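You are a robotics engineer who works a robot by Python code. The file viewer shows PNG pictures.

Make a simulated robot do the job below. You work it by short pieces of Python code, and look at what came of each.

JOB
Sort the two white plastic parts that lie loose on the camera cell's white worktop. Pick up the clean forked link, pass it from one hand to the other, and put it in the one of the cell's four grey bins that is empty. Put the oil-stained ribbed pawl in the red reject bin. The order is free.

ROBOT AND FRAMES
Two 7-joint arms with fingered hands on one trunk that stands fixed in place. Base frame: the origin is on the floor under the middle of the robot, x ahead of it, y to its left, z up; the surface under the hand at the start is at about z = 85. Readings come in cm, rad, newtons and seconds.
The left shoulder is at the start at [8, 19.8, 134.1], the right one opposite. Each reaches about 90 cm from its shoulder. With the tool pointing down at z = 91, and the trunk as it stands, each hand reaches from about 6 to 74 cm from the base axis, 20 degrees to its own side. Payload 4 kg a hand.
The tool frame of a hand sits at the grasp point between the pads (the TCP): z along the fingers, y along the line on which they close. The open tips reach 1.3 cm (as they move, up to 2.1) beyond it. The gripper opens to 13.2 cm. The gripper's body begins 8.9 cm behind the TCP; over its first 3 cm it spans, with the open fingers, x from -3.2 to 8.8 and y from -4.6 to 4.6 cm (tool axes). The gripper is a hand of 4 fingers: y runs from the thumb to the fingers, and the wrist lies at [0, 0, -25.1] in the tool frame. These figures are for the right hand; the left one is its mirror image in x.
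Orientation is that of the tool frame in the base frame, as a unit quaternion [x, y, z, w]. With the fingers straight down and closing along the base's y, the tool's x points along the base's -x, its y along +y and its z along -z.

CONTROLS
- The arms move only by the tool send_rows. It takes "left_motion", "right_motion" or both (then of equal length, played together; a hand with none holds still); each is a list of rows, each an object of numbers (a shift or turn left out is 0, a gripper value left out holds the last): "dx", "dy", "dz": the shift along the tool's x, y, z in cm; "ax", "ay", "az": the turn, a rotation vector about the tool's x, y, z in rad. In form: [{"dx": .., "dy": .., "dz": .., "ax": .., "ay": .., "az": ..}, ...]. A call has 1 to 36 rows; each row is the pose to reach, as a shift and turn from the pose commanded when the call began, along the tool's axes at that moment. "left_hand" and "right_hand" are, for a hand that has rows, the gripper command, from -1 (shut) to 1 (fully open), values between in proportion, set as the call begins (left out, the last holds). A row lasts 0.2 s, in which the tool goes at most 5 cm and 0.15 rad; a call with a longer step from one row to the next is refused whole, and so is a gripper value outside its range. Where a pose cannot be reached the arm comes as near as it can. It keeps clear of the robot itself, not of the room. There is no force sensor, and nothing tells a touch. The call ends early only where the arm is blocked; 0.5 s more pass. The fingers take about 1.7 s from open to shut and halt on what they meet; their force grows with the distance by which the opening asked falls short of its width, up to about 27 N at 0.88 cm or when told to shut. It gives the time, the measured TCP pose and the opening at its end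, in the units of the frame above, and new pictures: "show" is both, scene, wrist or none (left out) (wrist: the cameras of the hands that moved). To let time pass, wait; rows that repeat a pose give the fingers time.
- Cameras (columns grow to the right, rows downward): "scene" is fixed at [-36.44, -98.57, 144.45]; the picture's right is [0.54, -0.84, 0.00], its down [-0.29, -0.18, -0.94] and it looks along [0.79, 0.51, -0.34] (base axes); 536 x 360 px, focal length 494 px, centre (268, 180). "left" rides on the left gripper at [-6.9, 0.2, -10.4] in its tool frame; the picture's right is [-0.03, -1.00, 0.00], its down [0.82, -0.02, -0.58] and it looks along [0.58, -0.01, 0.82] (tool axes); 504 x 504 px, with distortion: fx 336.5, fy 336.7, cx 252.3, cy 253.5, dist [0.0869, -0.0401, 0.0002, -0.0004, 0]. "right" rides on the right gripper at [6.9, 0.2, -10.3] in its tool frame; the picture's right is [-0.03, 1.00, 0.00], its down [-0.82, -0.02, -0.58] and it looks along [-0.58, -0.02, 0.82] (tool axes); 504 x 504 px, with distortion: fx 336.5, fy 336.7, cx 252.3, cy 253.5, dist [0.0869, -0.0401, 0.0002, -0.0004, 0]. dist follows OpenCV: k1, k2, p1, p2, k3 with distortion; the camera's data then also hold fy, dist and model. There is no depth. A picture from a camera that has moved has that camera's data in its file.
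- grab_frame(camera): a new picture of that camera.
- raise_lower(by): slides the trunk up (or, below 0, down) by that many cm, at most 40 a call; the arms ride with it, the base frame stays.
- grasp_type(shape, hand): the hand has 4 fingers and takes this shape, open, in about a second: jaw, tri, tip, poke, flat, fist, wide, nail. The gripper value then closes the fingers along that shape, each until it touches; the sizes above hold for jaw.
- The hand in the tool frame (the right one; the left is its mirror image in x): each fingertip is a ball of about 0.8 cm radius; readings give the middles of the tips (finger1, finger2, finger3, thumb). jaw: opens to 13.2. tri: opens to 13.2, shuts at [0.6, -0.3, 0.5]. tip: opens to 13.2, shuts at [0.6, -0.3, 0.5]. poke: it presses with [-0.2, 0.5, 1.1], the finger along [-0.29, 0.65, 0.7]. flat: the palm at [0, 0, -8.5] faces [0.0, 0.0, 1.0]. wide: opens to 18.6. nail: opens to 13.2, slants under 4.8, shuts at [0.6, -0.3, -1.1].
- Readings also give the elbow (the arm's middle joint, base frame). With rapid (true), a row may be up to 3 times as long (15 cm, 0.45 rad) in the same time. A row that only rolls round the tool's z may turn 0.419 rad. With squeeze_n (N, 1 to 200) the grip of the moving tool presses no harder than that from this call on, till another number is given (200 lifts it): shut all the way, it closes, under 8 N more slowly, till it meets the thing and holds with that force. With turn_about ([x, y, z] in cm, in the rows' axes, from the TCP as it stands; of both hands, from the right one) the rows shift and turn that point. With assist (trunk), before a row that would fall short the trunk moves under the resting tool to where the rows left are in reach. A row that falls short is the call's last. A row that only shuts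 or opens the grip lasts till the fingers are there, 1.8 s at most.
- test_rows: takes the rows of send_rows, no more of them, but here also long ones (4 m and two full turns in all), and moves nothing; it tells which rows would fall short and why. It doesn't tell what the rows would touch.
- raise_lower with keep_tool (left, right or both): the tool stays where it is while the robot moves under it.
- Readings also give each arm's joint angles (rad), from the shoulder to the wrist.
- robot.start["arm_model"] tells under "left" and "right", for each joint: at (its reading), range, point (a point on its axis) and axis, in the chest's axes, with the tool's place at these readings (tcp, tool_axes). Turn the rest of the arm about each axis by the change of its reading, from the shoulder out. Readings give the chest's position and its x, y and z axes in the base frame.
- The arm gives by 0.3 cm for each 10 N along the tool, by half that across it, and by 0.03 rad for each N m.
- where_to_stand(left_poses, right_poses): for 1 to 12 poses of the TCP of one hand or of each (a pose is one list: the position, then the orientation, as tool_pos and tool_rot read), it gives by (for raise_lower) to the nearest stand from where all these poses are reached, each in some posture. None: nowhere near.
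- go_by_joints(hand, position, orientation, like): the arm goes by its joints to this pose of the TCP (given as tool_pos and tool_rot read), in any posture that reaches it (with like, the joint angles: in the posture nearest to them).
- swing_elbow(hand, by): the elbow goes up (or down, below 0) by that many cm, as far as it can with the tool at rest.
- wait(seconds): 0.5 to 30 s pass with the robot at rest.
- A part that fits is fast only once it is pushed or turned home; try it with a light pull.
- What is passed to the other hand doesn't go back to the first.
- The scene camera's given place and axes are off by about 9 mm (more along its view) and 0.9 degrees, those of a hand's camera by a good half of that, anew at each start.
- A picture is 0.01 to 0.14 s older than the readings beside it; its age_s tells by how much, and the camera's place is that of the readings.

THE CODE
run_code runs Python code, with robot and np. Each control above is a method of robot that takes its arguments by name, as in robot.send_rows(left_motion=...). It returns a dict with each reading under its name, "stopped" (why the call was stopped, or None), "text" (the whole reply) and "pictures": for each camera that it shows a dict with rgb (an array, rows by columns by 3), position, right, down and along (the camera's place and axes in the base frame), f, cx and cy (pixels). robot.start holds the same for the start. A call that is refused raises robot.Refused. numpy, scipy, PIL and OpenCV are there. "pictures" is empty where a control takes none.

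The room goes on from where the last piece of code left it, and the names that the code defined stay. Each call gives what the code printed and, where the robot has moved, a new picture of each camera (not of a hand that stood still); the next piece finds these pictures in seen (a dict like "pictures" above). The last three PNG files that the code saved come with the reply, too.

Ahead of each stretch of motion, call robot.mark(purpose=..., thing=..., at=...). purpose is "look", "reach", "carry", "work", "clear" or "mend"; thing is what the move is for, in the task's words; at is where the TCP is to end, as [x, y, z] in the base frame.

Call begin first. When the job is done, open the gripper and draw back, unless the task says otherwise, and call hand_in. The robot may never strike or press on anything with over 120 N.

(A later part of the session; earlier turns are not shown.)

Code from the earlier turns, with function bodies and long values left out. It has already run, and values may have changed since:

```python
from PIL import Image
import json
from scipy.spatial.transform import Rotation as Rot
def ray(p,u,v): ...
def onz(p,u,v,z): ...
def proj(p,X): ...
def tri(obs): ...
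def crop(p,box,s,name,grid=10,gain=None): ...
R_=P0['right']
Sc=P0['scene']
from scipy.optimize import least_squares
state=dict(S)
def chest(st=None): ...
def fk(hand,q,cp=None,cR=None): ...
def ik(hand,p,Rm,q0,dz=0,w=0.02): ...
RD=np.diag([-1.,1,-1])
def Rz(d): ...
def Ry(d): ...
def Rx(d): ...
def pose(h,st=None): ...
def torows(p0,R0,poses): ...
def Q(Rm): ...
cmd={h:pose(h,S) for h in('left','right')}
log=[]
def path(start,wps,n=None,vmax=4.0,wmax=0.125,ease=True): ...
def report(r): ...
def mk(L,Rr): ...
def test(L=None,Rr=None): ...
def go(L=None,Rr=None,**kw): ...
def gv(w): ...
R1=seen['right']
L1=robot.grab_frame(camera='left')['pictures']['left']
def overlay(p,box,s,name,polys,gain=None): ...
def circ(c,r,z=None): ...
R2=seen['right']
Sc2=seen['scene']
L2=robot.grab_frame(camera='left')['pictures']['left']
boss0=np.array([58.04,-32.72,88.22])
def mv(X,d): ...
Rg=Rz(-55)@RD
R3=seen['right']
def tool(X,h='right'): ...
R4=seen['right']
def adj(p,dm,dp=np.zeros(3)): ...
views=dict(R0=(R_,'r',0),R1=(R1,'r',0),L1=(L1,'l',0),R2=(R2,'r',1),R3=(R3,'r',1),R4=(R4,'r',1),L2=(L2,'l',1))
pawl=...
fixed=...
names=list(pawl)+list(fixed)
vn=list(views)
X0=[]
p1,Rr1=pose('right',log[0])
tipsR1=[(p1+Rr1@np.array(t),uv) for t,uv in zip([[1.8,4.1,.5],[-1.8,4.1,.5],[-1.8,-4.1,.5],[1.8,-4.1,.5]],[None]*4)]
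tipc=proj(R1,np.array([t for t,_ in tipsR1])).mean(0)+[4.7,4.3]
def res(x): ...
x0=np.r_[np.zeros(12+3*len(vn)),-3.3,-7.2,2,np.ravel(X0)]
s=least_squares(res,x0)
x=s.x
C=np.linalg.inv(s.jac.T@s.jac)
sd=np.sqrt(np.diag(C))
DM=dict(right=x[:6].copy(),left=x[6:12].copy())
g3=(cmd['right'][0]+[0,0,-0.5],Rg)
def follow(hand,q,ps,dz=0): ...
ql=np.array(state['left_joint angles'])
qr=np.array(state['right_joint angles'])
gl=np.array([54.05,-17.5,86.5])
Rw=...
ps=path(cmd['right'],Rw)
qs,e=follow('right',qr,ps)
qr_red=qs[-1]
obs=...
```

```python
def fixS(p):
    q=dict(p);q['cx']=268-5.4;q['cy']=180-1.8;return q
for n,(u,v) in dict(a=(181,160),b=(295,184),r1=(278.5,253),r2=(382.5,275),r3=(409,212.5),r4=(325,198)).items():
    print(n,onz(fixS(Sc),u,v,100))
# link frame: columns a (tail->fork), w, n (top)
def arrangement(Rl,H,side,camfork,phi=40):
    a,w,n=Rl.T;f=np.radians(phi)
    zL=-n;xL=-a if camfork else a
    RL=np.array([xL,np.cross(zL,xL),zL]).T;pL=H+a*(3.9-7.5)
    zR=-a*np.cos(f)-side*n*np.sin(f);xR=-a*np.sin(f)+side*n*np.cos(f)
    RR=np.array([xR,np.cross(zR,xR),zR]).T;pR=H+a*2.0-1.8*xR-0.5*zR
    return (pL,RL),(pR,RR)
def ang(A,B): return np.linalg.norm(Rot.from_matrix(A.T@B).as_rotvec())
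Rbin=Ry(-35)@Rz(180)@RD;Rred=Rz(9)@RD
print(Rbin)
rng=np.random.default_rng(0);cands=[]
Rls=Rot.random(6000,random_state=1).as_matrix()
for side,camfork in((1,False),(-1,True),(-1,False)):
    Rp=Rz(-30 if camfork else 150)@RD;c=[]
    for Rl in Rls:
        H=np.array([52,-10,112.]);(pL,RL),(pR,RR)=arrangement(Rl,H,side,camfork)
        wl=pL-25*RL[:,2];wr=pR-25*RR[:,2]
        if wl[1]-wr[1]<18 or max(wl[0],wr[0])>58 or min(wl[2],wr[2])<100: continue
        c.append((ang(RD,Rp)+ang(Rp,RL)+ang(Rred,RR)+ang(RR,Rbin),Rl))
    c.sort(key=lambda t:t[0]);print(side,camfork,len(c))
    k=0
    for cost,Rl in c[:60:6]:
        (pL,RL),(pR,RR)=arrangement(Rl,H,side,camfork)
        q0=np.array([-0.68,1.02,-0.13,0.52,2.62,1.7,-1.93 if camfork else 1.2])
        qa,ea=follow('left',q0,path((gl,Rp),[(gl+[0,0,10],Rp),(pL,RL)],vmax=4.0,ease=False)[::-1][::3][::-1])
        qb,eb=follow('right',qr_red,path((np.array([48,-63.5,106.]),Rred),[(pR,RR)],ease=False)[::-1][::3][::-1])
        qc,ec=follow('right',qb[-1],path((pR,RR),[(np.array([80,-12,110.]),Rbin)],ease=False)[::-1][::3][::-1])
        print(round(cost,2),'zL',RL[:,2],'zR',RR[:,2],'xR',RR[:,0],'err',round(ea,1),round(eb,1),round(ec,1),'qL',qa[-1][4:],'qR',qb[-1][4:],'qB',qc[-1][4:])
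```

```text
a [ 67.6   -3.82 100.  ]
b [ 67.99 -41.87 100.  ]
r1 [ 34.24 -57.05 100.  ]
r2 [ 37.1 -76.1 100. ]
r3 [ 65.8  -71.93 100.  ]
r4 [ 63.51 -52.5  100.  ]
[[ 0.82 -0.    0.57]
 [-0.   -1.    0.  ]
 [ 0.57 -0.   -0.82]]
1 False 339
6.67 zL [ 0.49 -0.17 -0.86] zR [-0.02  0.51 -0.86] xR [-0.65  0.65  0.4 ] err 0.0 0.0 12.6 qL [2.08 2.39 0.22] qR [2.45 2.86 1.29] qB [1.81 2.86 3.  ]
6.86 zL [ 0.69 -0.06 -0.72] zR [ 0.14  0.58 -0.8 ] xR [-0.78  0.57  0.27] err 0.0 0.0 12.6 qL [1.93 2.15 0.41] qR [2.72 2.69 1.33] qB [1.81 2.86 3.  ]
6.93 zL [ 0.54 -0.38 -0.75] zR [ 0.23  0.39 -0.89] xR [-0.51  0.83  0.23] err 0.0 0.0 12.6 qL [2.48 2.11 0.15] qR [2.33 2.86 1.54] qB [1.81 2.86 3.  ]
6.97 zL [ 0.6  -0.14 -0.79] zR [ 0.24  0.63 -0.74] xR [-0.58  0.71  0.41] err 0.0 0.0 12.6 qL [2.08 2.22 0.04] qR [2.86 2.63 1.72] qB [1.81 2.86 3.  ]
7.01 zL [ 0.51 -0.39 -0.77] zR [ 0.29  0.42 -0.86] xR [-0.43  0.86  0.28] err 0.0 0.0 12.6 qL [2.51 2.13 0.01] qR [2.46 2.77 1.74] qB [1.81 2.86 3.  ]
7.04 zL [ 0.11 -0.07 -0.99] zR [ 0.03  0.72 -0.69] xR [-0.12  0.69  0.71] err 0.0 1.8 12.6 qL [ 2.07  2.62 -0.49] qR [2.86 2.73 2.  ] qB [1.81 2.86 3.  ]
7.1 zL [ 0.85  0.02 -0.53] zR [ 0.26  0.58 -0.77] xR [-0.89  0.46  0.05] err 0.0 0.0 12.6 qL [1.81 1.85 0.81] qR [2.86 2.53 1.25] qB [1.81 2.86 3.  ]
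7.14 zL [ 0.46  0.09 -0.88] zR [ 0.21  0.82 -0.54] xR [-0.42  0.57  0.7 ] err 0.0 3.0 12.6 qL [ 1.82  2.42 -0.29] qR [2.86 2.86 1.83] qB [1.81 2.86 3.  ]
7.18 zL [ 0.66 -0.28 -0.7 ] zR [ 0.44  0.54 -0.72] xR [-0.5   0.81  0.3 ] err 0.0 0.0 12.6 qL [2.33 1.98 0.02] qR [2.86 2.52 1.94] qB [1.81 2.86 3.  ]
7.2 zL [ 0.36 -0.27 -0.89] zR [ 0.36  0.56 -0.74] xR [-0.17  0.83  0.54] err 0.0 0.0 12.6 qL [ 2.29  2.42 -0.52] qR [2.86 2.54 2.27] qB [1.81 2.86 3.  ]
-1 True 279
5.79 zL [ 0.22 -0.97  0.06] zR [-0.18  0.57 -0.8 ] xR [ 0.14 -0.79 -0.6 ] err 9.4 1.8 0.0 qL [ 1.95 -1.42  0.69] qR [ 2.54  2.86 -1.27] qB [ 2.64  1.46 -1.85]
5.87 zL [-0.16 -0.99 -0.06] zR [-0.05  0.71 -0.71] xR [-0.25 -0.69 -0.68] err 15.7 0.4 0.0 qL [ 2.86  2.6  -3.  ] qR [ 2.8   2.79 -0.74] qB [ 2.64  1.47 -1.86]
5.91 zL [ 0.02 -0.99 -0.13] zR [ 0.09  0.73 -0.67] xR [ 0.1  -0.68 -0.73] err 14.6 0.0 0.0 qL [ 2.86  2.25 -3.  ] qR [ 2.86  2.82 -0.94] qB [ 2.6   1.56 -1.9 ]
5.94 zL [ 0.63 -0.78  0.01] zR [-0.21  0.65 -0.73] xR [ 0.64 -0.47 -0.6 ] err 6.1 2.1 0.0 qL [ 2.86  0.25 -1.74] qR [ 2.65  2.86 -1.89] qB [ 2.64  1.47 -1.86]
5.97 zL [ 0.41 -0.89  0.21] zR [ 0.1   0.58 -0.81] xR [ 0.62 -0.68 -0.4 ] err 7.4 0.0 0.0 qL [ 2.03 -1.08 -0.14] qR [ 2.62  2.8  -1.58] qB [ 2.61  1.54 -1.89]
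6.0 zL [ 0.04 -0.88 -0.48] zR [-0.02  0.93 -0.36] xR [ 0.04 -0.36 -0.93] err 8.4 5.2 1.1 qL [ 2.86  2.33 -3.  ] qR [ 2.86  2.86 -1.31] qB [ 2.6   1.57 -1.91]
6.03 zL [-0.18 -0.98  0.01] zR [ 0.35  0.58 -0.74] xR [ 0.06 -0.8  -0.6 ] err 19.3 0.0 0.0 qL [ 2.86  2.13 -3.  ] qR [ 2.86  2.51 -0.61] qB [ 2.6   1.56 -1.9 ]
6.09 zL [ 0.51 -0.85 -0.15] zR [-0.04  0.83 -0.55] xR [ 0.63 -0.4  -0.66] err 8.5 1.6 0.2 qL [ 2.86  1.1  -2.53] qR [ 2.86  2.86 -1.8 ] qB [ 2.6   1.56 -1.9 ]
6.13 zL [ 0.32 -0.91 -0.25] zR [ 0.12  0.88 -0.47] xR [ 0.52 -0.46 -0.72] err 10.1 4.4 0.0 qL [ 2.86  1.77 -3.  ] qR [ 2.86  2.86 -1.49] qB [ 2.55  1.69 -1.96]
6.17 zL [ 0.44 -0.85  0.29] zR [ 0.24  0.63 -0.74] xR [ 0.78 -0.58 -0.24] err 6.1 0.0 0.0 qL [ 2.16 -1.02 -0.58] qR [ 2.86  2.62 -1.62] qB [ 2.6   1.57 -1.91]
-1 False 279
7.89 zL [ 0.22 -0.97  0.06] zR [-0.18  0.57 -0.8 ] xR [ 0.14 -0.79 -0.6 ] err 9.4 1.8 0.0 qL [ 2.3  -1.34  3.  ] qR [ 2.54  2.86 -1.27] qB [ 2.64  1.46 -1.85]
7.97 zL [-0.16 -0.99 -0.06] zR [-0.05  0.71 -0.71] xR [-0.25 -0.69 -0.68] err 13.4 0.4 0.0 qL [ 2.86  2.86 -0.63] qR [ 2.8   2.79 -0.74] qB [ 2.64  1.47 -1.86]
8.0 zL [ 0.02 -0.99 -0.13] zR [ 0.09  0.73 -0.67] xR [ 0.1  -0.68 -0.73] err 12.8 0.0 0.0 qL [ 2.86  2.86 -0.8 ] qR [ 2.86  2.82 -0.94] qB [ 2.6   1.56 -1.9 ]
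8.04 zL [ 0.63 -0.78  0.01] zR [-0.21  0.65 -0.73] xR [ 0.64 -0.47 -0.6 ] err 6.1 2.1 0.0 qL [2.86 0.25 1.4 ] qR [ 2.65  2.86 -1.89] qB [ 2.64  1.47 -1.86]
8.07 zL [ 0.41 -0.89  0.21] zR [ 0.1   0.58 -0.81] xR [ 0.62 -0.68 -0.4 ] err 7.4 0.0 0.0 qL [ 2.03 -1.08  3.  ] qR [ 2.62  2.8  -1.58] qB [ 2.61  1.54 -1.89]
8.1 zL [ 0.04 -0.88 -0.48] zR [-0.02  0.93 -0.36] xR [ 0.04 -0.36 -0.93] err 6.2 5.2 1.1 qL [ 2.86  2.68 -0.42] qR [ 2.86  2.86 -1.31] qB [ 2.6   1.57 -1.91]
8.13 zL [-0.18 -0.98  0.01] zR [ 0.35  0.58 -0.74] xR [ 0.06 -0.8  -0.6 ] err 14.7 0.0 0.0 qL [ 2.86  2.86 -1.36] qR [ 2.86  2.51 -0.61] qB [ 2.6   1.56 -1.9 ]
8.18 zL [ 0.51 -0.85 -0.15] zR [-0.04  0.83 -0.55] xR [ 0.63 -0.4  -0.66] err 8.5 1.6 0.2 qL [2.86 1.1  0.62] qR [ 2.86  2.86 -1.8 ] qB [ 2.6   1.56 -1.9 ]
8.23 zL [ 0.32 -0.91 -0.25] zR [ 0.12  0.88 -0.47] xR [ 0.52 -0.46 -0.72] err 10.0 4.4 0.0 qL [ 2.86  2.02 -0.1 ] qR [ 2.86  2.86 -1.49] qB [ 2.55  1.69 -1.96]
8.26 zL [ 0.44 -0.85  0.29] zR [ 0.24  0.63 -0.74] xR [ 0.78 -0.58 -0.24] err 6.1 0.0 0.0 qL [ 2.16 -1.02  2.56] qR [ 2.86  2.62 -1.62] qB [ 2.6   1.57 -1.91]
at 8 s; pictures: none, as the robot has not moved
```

```python
def arr2(N,psi,pitch,roll,phi):
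    "N: the link's neck; psi: heading of tail->fork; pitch: fork end down"
    Rl=Rz(psi)@Ry(pitch)@Rx(roll);a,w,n=Rl.T;f=np.radians(phi)
    RL=Rl@RD;pL=N+a*(7.7-2.4)+w*(-0.3)+n*0.6
    zR=a*np.cos(f)-n*np.sin(f);xR=a*np.sin(f)+n*np.cos(f)
    RR=np.array([xR,np.cross(zR,xR),zR]).T;pR=N-1.8*xR-0.5*zR
    return (pL,RL),(pR,RR)
def segd(A,B):
    a=np.concatenate([np.linspace(A[i],A[i+1],8) for i in range(len(A)-1)]);b=np.concatenate([np.linspace(B[i],B[i+1],8) for i in range(len(B)-1)])
    return np.min(np.linalg.norm(a[:,None]-b[None],axis=2))
qL0=np.array([-0.68,1.02,0.1,0.6,2.4,2.1,-1.6]);qR0=np.array([-0.1,0.0,0.8,1.5,2.7,1.3,-1.8])
for dz in(0,-12):
  cp,cR=chest();cp=cp+[0,0,dz]
  for N in([50,-20,100],[48,-12,100],[52,-24,106]):
    for psi,pitch,roll in((-15,0,0),(0,0,0),(0,10,0),(-10,10,0),(10,10,-15),(0,0,-15)):
      (pL,RL),(pR,RR)=arr2(np.array(N,float),psi,pitch,roll,38)
      a,e1,e2=ik('left',pL,RL,qL0,dz);b,e3,e4=ik('right',pR,RR,qR0,dz)
      A=fk('left',a,cp,cR)[2];B=fk('right',b,cp,cR)[2]
      print(dz,N,psi,pitch,roll,'L',a,round(max(e1,20*e2),1),'R',b,round(max(e3,20*e4),1),'sep',round(segd(A[1:],B[1:]),1),'elb',B[2][2].round(),B[3][2].round())
```

```text
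0 [50, -20, 100] -15 0 0 L [-0.72  1.12  0.06  0.5   2.44  2.07 -1.81] 0.0 R [-0.24 -0.67  0.64  1.99  2.33  1.36 -1.45] 0.0 sep 15.0 elb 123.0 106.0
0 [50, -20, 100] 0 0 0 L [-0.7   1.05  0.11  0.57  2.4   2.15 -1.62] 0.0 R [ 0.01 -0.72  0.64  2.03  2.82  1.22 -1.92] 0.0 sep 18.4 elb 124.0 107.0
0 [50, -20, 100] 0 10 0 L [-0.66  1.39 -0.21  0.33  2.61  1.96 -1.55] 0.9 R [ 0.01 -0.67  0.79  1.95  2.68  1.58 -2.05] 0.0 sep 18.8 elb 123.0 107.0
0 [50, -20, 100] -10 10 0 L [-0.68  1.39 -0.21  0.33  2.59  1.95 -1.7 ] 1.3 R [-0.12 -0.66  0.79  1.93  2.46  1.62 -1.78] 0.0 sep 15.7 elb 123.0 107.0
0 [50, -20, 100] 10 10 -15 L [-0.56  0.87  0.16  0.78  2.69  2.18 -1.51] 0.0 R [-0.01 -0.7   0.79  1.94  2.65  1.51 -2.33] 0.0 sep 20.0 elb 123.0 107.0
0 [50, -20, 100] 0 0 -15 L [-0.61  0.78  0.23  0.89  2.6   2.17 -1.66] 0.0 R [-0.16 -0.73  0.65  2.    2.46  1.24 -1.85] 0.0 sep 17.7 elb 124.0 107.0
0 [48, -12, 100] -15 0 0 L [-0.64  0.58  0.62  0.7   2.2   2.44 -2.13] 0.0 R [-0.6  -0.63  0.66  1.94  2.01  1.59 -1.24] 0.0 sep 10.7 elb 123.0 106.0
0 [48, -12, 100] 0 0 0 L [-0.61  0.56  0.61  0.76  2.17  2.49 -1.93] 0.0 R [-0.39 -0.73  0.62  2.05  2.44  1.3  -1.52] 0.0 sep 14.8 elb 124.0 107.0
0 [48, -12, 100] 0 10 0 L [-0.57  0.76  0.48  0.53  2.28  2.47 -1.94] 0.0 R [-0.34 -0.7   0.78  1.97  2.42  1.62 -1.75] 0.0 sep 14.6 elb 123.0 107.0
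0 [48, -12, 100] -10 10 0 L [-0.6   0.81  0.45  0.47  2.29  2.42 -2.06] 0.0 R [-0.46 -0.65  0.8   1.91  2.19  1.74 -1.55] 0.0 sep 12.0 elb 123.0 107.0
0 [48, -12, 100] 10 10 -15 L [-0.46  0.54  0.42  1.01  2.49  2.51 -1.78] 0.0 R [-0.37 -0.73  0.8   1.95  2.38  1.58 -2.02] 0.0 sep 17.4 elb 124.0 107.0
0 [48, -12, 100] 0 0 -15 L [-0.51  0.47  0.47  1.11  2.43  2.45 -1.91] 0.0 R [-0.55 -0.7   0.66  1.97  2.1   1.45 -1.58] 0.0 sep 14.8 elb 123.0 106.0
0 [52, -24, 106] -15 0 0 L [-0.75  1.5  -0.21  0.33  2.53  1.9  -1.7 ] 1.2 R [-0.05 -0.64  0.78  2.    2.44  1.52 -1.74] 0.0 sep 16.0 elb 123.0 107.0
0 [52, -24, 106] 0 0 0 L [-0.73  1.5  -0.21  0.33  2.52  1.92 -1.46] 0.8 R [ 0.18 -0.64  0.77  2.02  2.86  1.5  -2.17] 0.0 sep 20.2 elb 123.0 107.0
0 [52, -24, 106] 0 10 0 L [-0.69  1.49 -0.21  0.33  2.6   1.98 -1.52] 2.5 R [ 0.16 -0.61  0.96  1.88  2.68  1.82 -2.27] 0.0 sep 18.5 elb 122.0 108.0
0 [52, -24, 106] -10 10 0 L [-0.71  1.49 -0.21  0.33  2.59  1.97 -1.67] 2.9 R [ 0.04 -0.61  0.97  1.87  2.48  1.82 -2.04] 0.0 sep 15.4 elb 122.0 108.0
0 [52, -24, 106] 10 10 -15 L [-0.6   1.22  0.    0.51  2.76  2.05 -1.42] 0.0 R [ 0.15 -0.64  0.97  1.88  2.67  1.75 -2.56] 0.0 sep 21.0 elb 123.0 108.0
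0 [52, -24, 106] 0 0 -15 L [-0.65  1.07  0.13  0.66  2.63  2.1  -1.6 ] 0.0 R [ 0.02 -0.67  0.79  2.01  2.58  1.43 -2.15] 0.0 sep 18.6 elb 123.0 107.0
-12 [50, -20, 100] -15 0 0 L [-0.72  1.18  0.34  0.34  2.26  2.36 -2.  ] 0.0 R [-0.24 -0.68  0.96  2.05  2.19  1.8  -1.78] 0.0 sep 12.8 elb 111.0 96.0
-12 [50, -20, 100] 0 0 0 L [-0.7   1.11  0.4   0.39  2.2   2.44 -1.81] 0.0 R [ 0.01 -0.7   0.92  2.12  2.62  1.72 -2.11] 0.0 sep 16.5 elb 111.0 96.0
-12 [50, -20, 100] 0 10 0 L [-0.66  1.57 -0.21  0.33  2.43  2.28 -1.72] 0.4 R [ 0.01 -0.71  1.19  1.9   2.47  2.03 -2.25] 0.0 sep 17.0 elb 111.0 98.0
-12 [50, -20, 100] -10 10 0 L [-0.68  1.58 -0.21  0.33  2.41  2.27 -1.87] 0.8 R [-0.12 -0.71  1.21  1.87  2.26  2.04 -2.05] 0.0 sep 14.0 elb 111.0 98.0
-12 [50, -20, 100] 10 10 -15 L [-0.56  0.92  0.41  0.69  2.46  2.54 -1.69] 0.0 R [-0.01 -0.74  1.19  1.91  2.46  1.95 -2.54] 0.0 sep 18.9 elb 112.0 98.0
-12 [50, -20, 100] 0 0 -15 L [-0.61  0.84  0.51  0.74  2.39  2.5  -1.84] 0.0 R [-0.16 -0.73  0.96  2.08  2.33  1.69 -2.14] 0.0 sep 16.3 elb 112.0 96.0
-12 [48, -12, 100] -15 0 0 L [-0.64  0.69  1.08  0.18  2.13  2.53 -2.2 ] 0.0 R [-0.6  -0.66  1.01  1.97  1.86  1.97 -1.62] 0.0 sep 10.2 elb 111.0 96.0
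-12 [48, -12, 100] 0 0 0 L [-0.61  0.65  1.1   0.22  2.09  2.58 -2.01] 0.0 R [-0.39 -0.73  0.93  2.13  2.29  1.77 -1.84] 0.0 sep 14.3 elb 112.0 96.0
-12 [48, -12, 100] 0 10 0 L [-0.57  0.89  0.89  0.03  2.21  2.56 -2.  ] 0.0 R [-0.34 -0.75  1.21  1.92  2.22  2.05 -2.02] 0.0 sep 14.2 elb 112.0 98.0
-12 [48, -12, 100] -10 10 0 L [-0.6   0.95  0.81  0.03  2.19  2.56 -2.15] 0.0 R [-0.46 -0.73  1.25  1.83  2.    2.12 -1.86] 0.0 sep 11.4 elb 112.0 99.0
-12 [48, -12, 100] 10 10 -15 L [-0.46  0.52  1.    0.53  2.33  2.71 -1.92] 0.0 R [-0.37 -0.8   1.23  1.91  2.2   1.99 -2.3 ] 0.0 sep 17.0 elb 112.0 99.0
-12 [48, -12, 100] 0 0 -15 L [-0.51  0.46  1.04  0.64  2.28  2.66 -2.06] 0.0 R [-0.55 -0.73  1.    2.02  1.98  1.84 -1.94] 0.0 sep 14.2 elb 112.0 96.0
-12 [52, -24, 106] -15 0 0 L [-0.75  1.68 -0.21  0.33  2.39  2.16 -1.84] 1.3 R [-0.05 -0.63  1.19  1.92  2.25  1.96 -2.02] 0.0 sep 13.7 elb 111.0 98.0
-12 [52, -24, 106] 0 0 0 L [-0.73  1.69 -0.21  0.33  2.37  2.19 -1.61] 1.0 R [ 0.18 -0.61  1.15  1.96  2.64  1.96 -2.32] 0.0 sep 18.2 elb 110.0 98.0
-12 [52, -24, 106] 0 10 0 L [-0.69  1.67 -0.21  0.33  2.45  2.25 -1.66] 2.5 R [ 0.16 -0.64  1.45  1.68  2.48  2.2  -2.45] 0.0 sep 17.1 elb 111.0 102.0
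-12 [52, -24, 106] -10 10 0 L [-0.71  1.67 -0.21  0.33  2.43  2.24 -1.81] 3.0 R [ 0.04 -0.66  1.47  1.67  2.28  2.18 -2.25] 0.0 sep 14.0 elb 111.0 102.0
-12 [52, -24, 106] 10 10 -15 L [-0.6   1.38  0.08  0.46  2.6   2.33 -1.54] 0.0 R [ 0.15 -0.68  1.45  1.7   2.47  2.12 -2.74] 0.0 sep 20.0 elb 111.0 102.0
-12 [52, -24, 106] 0 0 -15 L [-0.65  1.24  0.24  0.54  2.48  2.36 -1.72] 0.0 R [ 0.02 -0.67  1.18  1.95  2.4   1.88 -2.39] 0.0 sep 17.4 elb 111.0 98.0
at 8 s; pictures: none, as the robot has not moved
```

```python
c0=cmd['right'][0]
over=(np.array([51.0,-64.3,102.5]),Rz(8.5)@RD)
ps=path(cmd['right'],[(c0+[0,0,5],Rg),(c0+[0,-2,13],Rz(-45)@RD),(np.array([51.8,-47,105.]),Rz(-25)@RD),(np.array([51.3,-58,105.5]),Rz(-2)@RD),over],vmax=3.6);print(len(ps))
for p,_ in ps: print(p)
t=test(Rr=ps)
if t.startswith('every'):
    robot.mark(purpose='carry',thing='oil-stained ribbed pawl',at=[51.0,-64.3,87.5])
    r=go(Rr=ps)
```

```text
12
[ 52.04 -37.68  88.12]
[ 52.04 -37.68  91.33]
[ 52.04 -38.24  95.51]
[ 52.04 -39.54  99.23]
[ 51.99 -41.71 102.13]
[ 51.88 -44.98 104.41]
[ 51.74 -48.42 105.13]
[ 51.57 -52.24 105.36]
[ 51.38 -56.23 105.49]
[ 51.21 -59.98 105.1 ]
[ 51.07 -62.87 103.48]
[ 51.  -64.3 102.5]
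every row is in reach
right fingertips at the last pose, as now bent (base frame): [[48.6, -62.8, 102.1], [52.2, -62.0, 102.0], [52.8, -66.0, 102.0], [49.1, -66.1, 102.1]]
left pos [ 62.87  -9.91 123.74] err [-0.2  -0.12  0.01] roterr [ 0. -0. -0.] gap 13.17 q [-0.492, 1.428, 0.213, 0.403, 1.911, 2.791, -2.307] elbow [37.11, 4.08, 138.64]
   tips [[-1.8, 7.38, 0.54], [1.86, 7.41, 0.49], [1.81, -7.32, 0.52], [-1.89, -7.38, 0.52]]
right pos [ 50.81 -64.38 102.77] err [-0.19 -0.08  0.27] roterr [0. 0. 0.] gap 0.0 q [0.808, 0.939, 0.408, 0.414, 2.367, 2.197, -0.164] elbow [29.52, -41.9, 126.07]
   tips [[1.81, 0.56, 0.49], [-1.8, 0.51, 0.44], [-1.78, -0.47, 0.38], [1.8, -0.39, 0.47]]
t 11.1 stopped None chest [0.48, -0.18, 136.15]
at 11 s; pictures: scene, right
```

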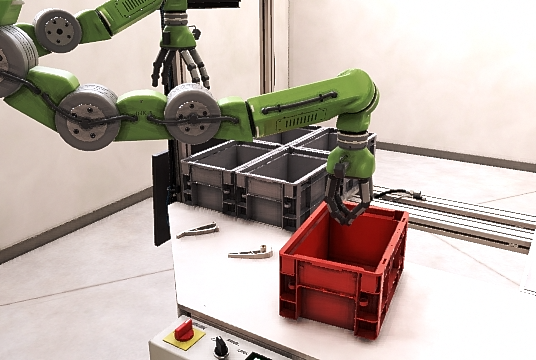

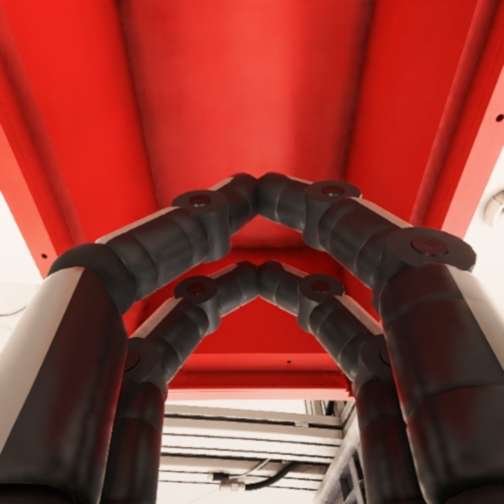

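```python
Rred1=seen['right'];Sc5=seen['scene']
L5=robot.grab_frame(camera='left')['pictures']['left']
crop(Sc5,(205,225,285,270),14,'a.png')
crop(L5,(390,115,504,215),10,'b.png')
print([list(l['pictures']) for l in log])
try:
    crop(Sc2,(205,225,285,270),14,'c.png')
except Exception as e: print(e)
print(r['text'])
```

```text
[[], [], [], [], [], []]
time: 11.1
left_tool_pos: [62.87, -9.91, 123.74]
left_tool_rot: [0.001, 1.0, 0.001, -0.001]
left_finger_gap: 13.17
left_shape: jaw
left_fingertips: [[-1.8, 7.38, 0.54], [1.86, 7.41, 0.49], [1.81, -7.32, 0.52], [-1.89, -7.38, 0.52]]
left_joint angles: [-0.492, 1.428, 0.213, 0.403, 1.911, 2.791, -2.307]
left_elbow: [37.11, 4.08, 138.64]
right_tool_pos: [50.81, -64.38, 102.77]
right_tool_rot: [-0.076, 0.997, 0.001, -0.001]
right_finger_gap: 0.0
right_shape: jaw
right_fingertips: [[1.81, 0.56, 0.49], [-1.8, 0.51, 0.44], [-1.78, -0.47, 0.38], [1.8, -0.39, 0.47]]
right_joint angles: [0.808, 0.939, 0.408, 0.414, 2.367, 2.197, -0.164]
right_elbow: [29.52, -41.9, 126.07]
right joints allow a turn about the tool's z of: [3.142, -2.967]
trunk travel left (down, up): [-77.1, 6.9]
chest position: [0.48, -0.18, 136.15]
chest axes: [[1.0, 0.0, -0.0034], [0.0, 1.0, 0.0023], [0.0034, -0.0023, 1.0]]
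at 11 s; pictures: a.png, b.png, c.png
```

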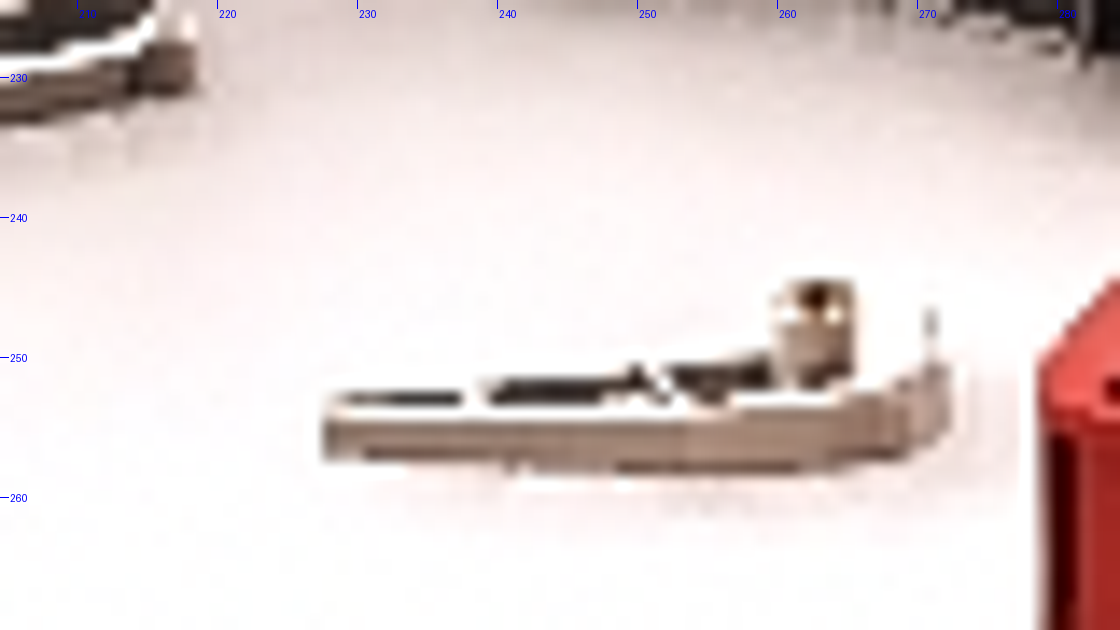

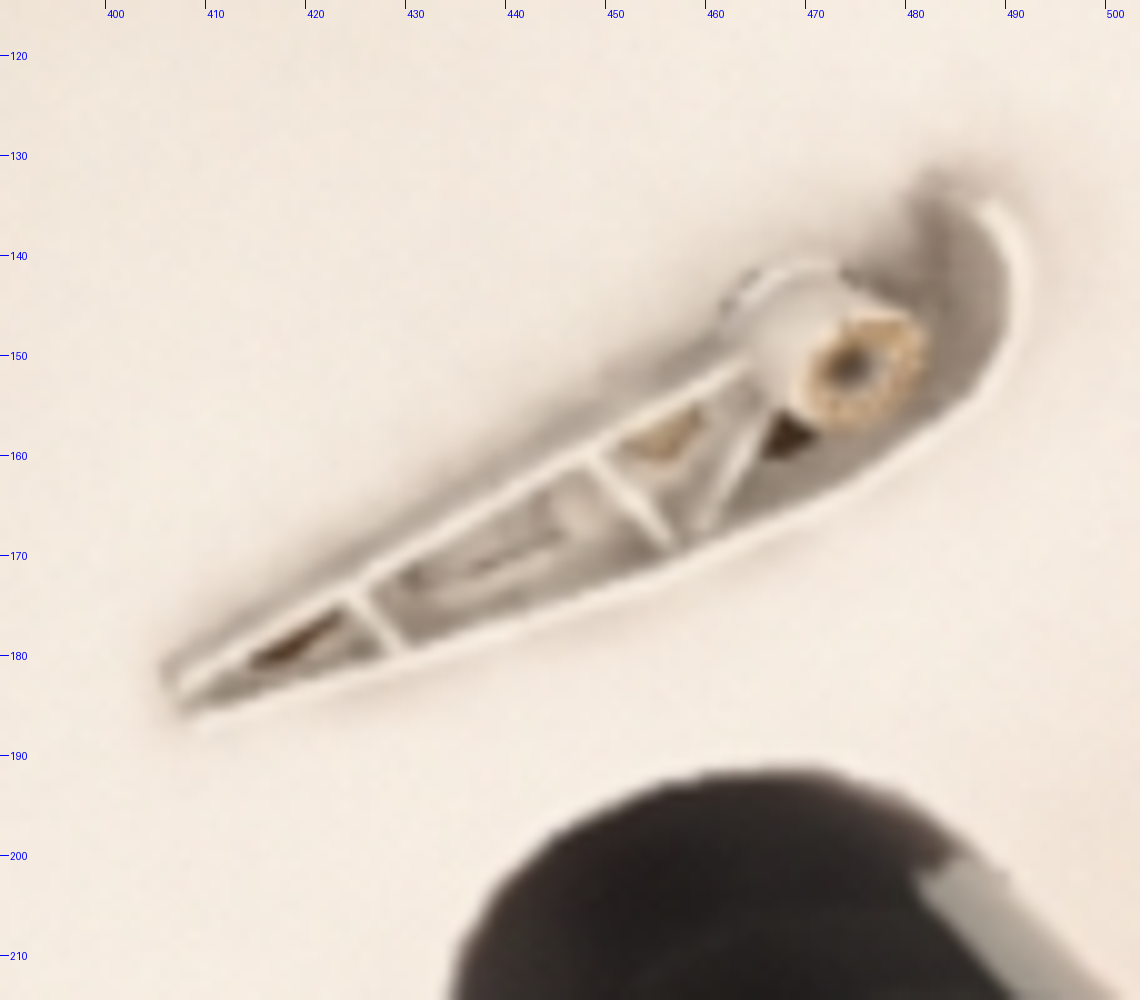

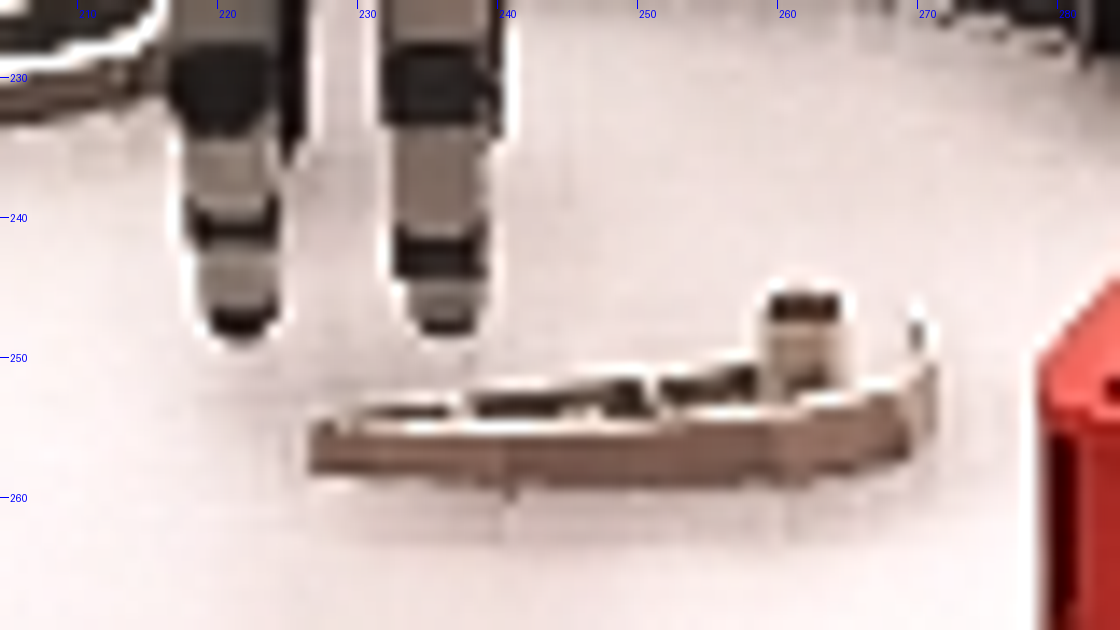

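```python
import os,glob
print(os.getcwd());print(sorted(os.listdir('.')))
```

```text
/workdir/runs/start0
['.link', '.mark', '.new', '.shown', 'a.png', 'b.png', 'c.png', 'now.json', 'pics', 'printed.txt', 's_left.png', 's_right.png', 's_scene.png']
at 11 s; pictures: none, as the robot has not moved
```

```python
print(sorted(os.listdir('pics')))
```

```text
['000_left.json', '000_left.png', '000_right.json', '000_right.png', '000_scene.json', '000_scene.png', '001_left.json', '001_left.png', '001_right.json', '001_right.png', '001_scene.json', '001_scene.png', '015_left.json', '015_left.png', '015_right.json', '015_right.png', '015_scene.json', '015_scene.png', '019_left.json', '019_left.png', '019_right.json', '019_right.png', '019_scene.json', '019_scene.png', '022_left.json', '022_left.png', '022_right.json', '022_right.png', '022_scene.json', '022_scene.png', '023_left.json', '023_left.png', '026_left.json', '026_left.png', '026_right.json', '026_right.png', '026_scene.json', '026_scene.png', '027_left.json', '027_left.png', '030_left.json', '030_left.png', '030_right.json', '030_right.png', '030_scene.json', '030_scene.png', '032_left.json', '032_left.png', '032_right.json', '032_right.png', '032_scene.json', '032_scene.png', '034_left.json', '034_left.png', '034_right.json', '034_right.png', '034_scene.json', '034_scene.png', '037_left.json', '037_left.png', '037_right.json', '037_right.png', '037_scene.json', '037_scene.png', '040_left.json', '040_left.png', '040_right.json', '040_right.png', '040_scene.json', '040_scene.png', '041_left.json', '041_left.png']
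at 11 s; pictures: none, as the robot has not moved
```

```python
def loadp(n):
    d=json.load(open(f'pics/{n}.json'));p={k:(np.array(v) if isinstance(v,list) else v) for k,v in d.items()};p['rgb']=np.array(Image.open(f'pics/{n}.png').convert('RGB'));return p
R5=loadp('034_right');R6=loadp('037_right');S6=loadp('037_scene');L6=loadp('037_left')
print({k:v for k,v in R6.items() if k!='rgb'},R5['position'])
crop(R5,(130,90,390,380),4,'a.png',gain=(0,230))
crop(R6,(130,90,390,380),4,'b.png',gain=(0,230))
crop(S6,(215,215,285,270),16,'c.png')
```

```text
{'position': array([ 47.99, -31.81,  96.91]), 'right': array([0.83, 0.56, 0.  ]), 'down': array([ 0.45, -0.68,  0.58]), 'along': array([ 0.32, -0.48, -0.82]), 'f': 336.5, 'cx': 252.3, 'cy': 253.5, 'fy': 336.7, 'dist': array([ 0.09, -0.04,  0.  , -0.  ,  0.  ]), 'model': 'radial', 'age_s': 0.031} [ 47.99 -31.81  96.89]
at 11 s; pictures: a.png, b.png, c.png
```

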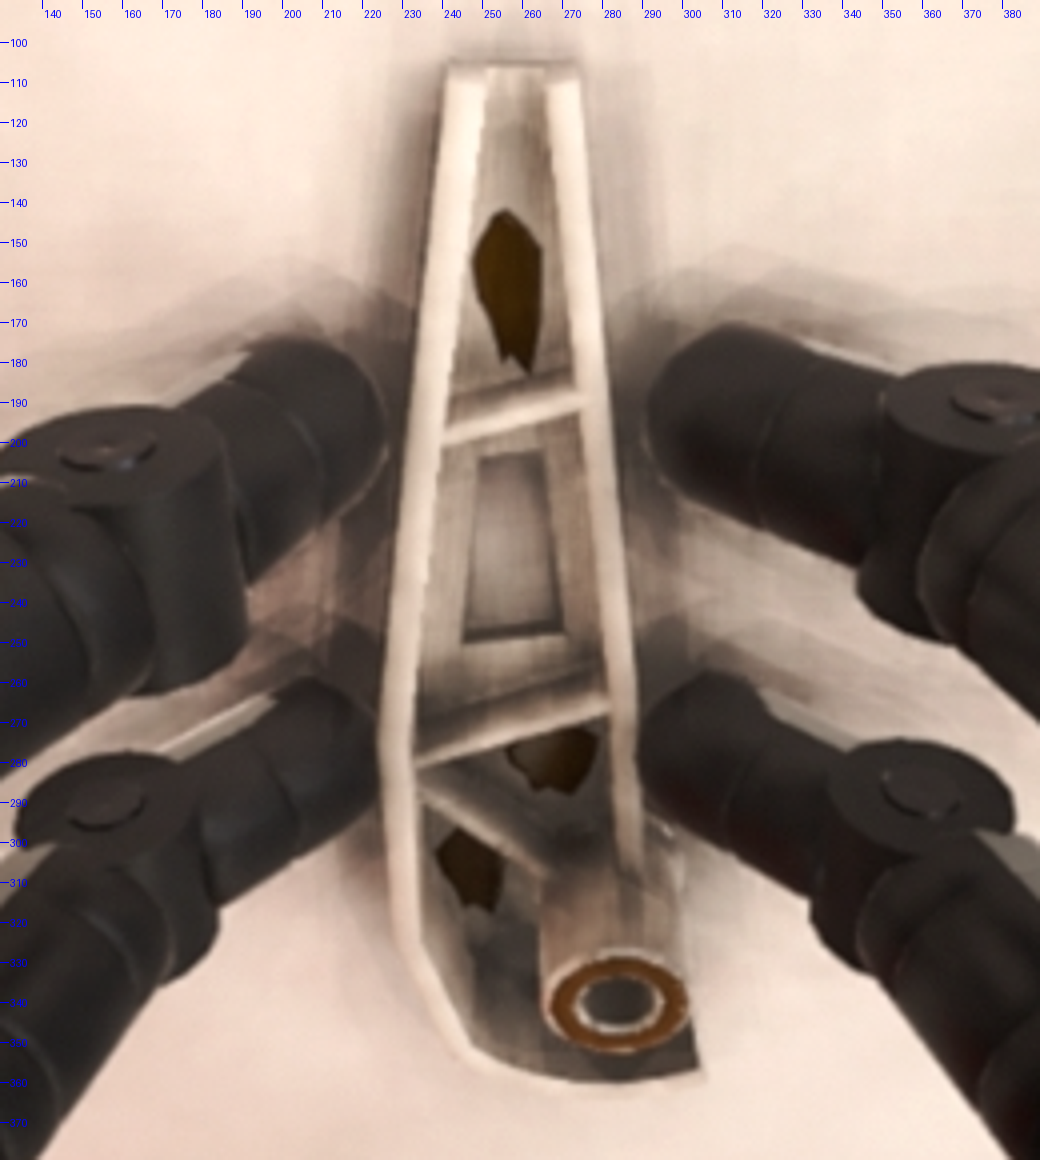

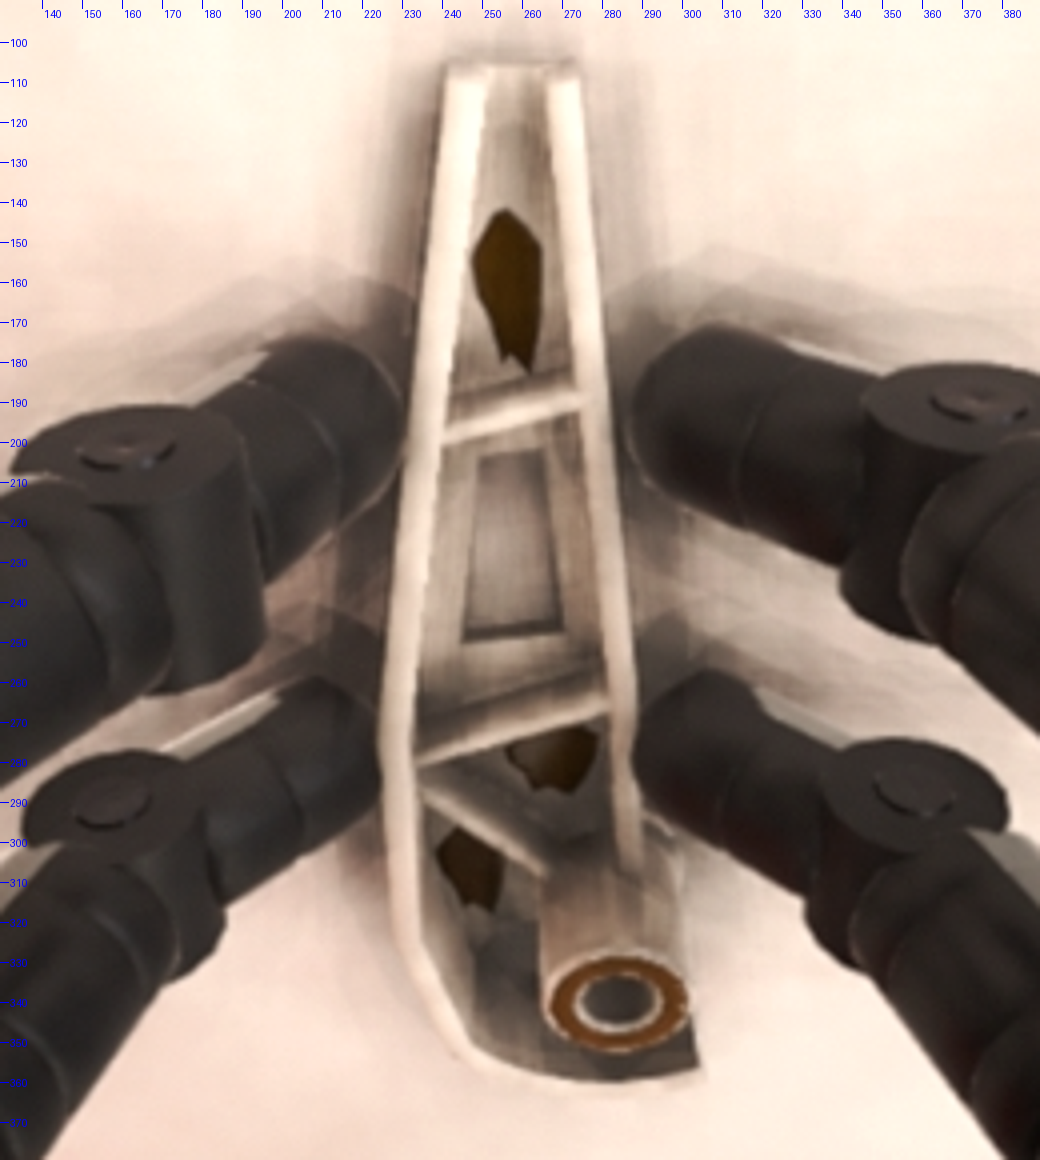

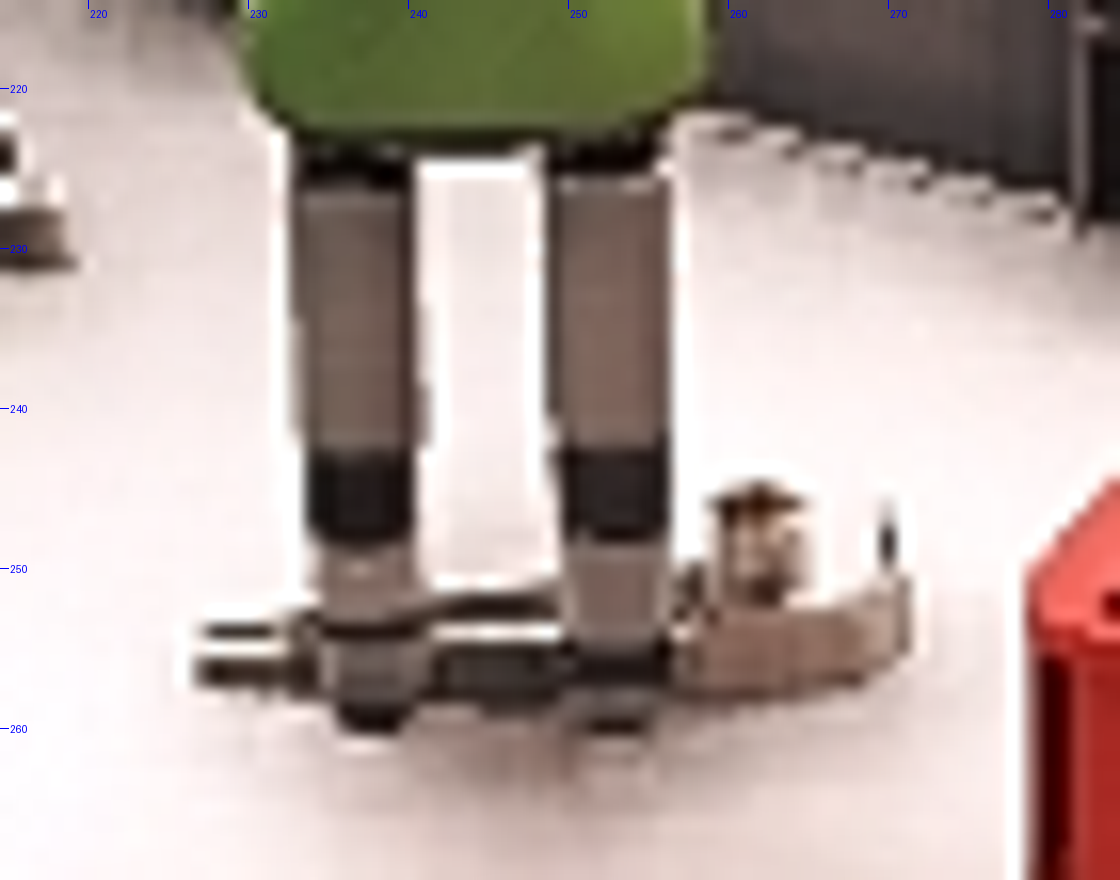

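```python
A=adj(L5,DM['left']);B=adj(L2,DM['left'])
print(onz(A,475.5,151.3,87.52),onz(B,474,153,87.52),onz(A,408.5,185,86.05))
g4=np.array([52.04+0.2,-37.68-0.2,86.6]);Rg=Rz(-55.5)@RD
ps=path(cmd['right'],[(np.array([51.3,-58,105.]),Rz(-2)@RD),(np.array([51.8,-47,104.]),Rz(-25)@RD),(g4+[0,-1.5,11],Rz(-47)@RD),(g4+[0,0,4.5],Rg),(g4,Rg)],vmax=3.6);print(len(ps))
t=test(Rr=ps)
if t.startswith('every'):
    robot.mark(purpose='mend',thing='oil-stained ribbed pawl',at=list(g4))
    r=go(Rr=ps,right_hand=gv(5.0))
```

```text
[ 54.93 -40.56  87.52] [ 54.75 -40.3   87.52] [ 49.31 -33.9   86.05]
12
every row is in reach
right fingertips at the last pose, as now bent (base frame): [[51.4, -36.1, 86.2], [53.4, -39.1, 86.2], [52.5, -39.7, 86.3], [50.6, -36.6, 86.2]]
left pos [ 62.83  -9.92 123.74] err [-0.24 -0.13  0.01] roterr [ 0. -0. -0.] gap 13.17 q [-0.494, 1.431, 0.208, 0.405, 1.913, 2.787, -2.304] elbow [37.41, 3.98, 138.43]
   tips [[-1.8, 7.38, 0.54], [1.86, 7.41, 0.49], [1.81, -7.32, 0.52], [-1.89, -7.38, 0.52]]
right pos [ 51.92 -37.85  86.55] err [-0.32  0.03 -0.05] roterr [0. 0. 0.] gap 4.98 q [0.391, 0.267, 0.318, 1.234, 2.307, 2.293, 1.311] elbow [23.16, -26.22, 108.05]
   tips [[1.77, 3.32, 0.53], [-1.86, 3.24, 0.5], [-1.82, -3.23, 0.53], [1.78, -3.4, 0.45]]
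t 13.9 stopped None chest [0.43, -0.25, 136.13]
at 14 s; pictures: scene, right
```

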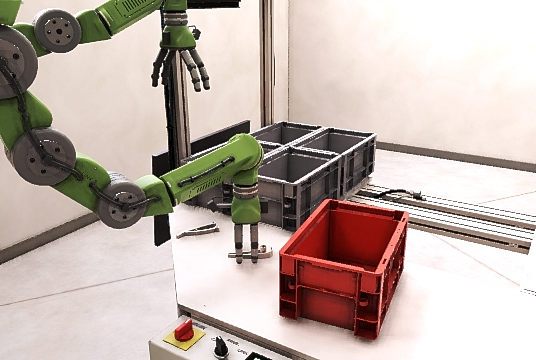

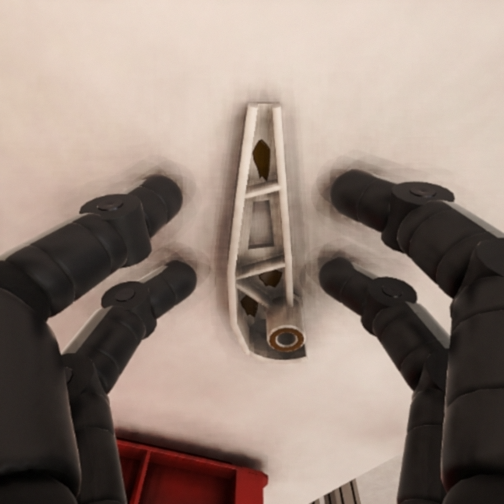

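```python
R7=seen['right']
robot.mark(purpose='mend',thing='oil-stained ribbed pawl',at=list(g4))
r=go(Rr=[cmd['right']],right_hand=-1,squeeze_n=200)
```

```text
left pos [ 62.77  -9.77 123.82] err [-0.3   0.02  0.09] roterr [ 0. -0. -0.] gap 13.17 q [-0.494, 1.435, 0.199, 0.407, 1.916, 2.786, -2.3] elbow [37.41, 3.98, 138.43]
   tips [[-1.8, 7.38, 0.54], [1.86, 7.41, 0.49], [1.81, -7.32, 0.52], [-1.89, -7.38, 0.52]]
right pos [ 51.78 -37.9   86.97] err [-0.46 -0.02  0.37] roterr [ 0.   -0.01  0.  ] gap 1.56 q [0.394, 0.267, 0.325, 1.237, 2.304, 2.302, 1.304] elbow [23.42, -26.4, 108.15]
   tips [[1.77, 1.19, 0.51], [-1.79, 1.44, 0.34], [-1.64, -1.54, 0.36], [1.85, -0.55, -0.04]]
t 16.0 stopped None chest [0.21, -0.17, 136.26]
at 16 s; pictures: scene, right
```

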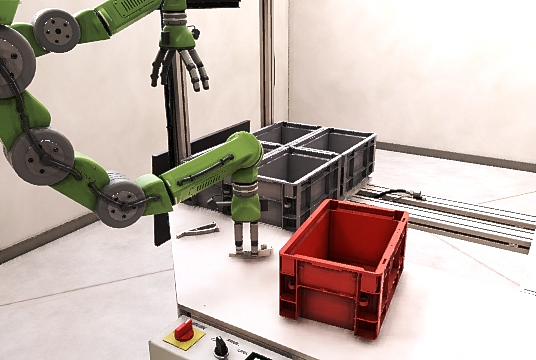

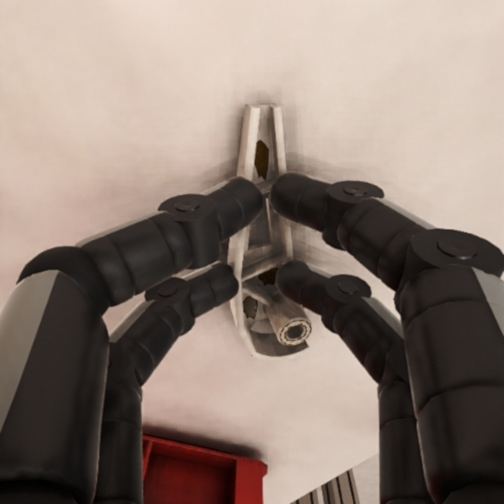

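```python
c0=cmd['right'][0].copy()
ps=[(c0+[0,0,d],Rg) for d in(0,0,-0.25,-0.5,-0.7)]
robot.mark(purpose='mend',thing='oil-stained ribbed pawl',at=list(ps[-1][0]))
r=go(Rr=ps,right_hand=gv(4.4))
R8=r and robot.grab_frame(camera='right')['pictures']['right']
S8=robot.grab_frame(camera='scene')['pictures']['scene']
crop(S8,(215,215,285,270),16,'c.png')
```

```text
left pos [ 62.87  -9.71 123.75] err [-0.2   0.08  0.02] roterr [ 0. -0. -0.] gap 13.17 q [-0.494, 1.433, 0.202, 0.405, 1.915, 2.786, -2.302] elbow [37.41, 3.98, 138.43]
   tips [[-1.8, 7.38, 0.54], [1.86, 7.41, 0.49], [1.81, -7.32, 0.52], [-1.89, -7.38, 0.52]]
right pos [ 51.97 -37.97  86.36] err [-0.27 -0.09  0.46] roterr [ 0.   -0.01 -0.  ] gap 4.46 q [0.393, 0.274, 0.309, 1.23, 2.321, 2.271, 1.325] elbow [23.37, -26.27, 107.87]
   tips [[1.89, 2.94, 0.5], [-1.86, 3.01, 0.43], [-1.81, -2.99, 0.53], [1.85, -3.05, 0.49]]
t 17.9 stopped None chest [0.37, -0.17, 136.16]
at 18 s; pictures: scene, right, c.png
```

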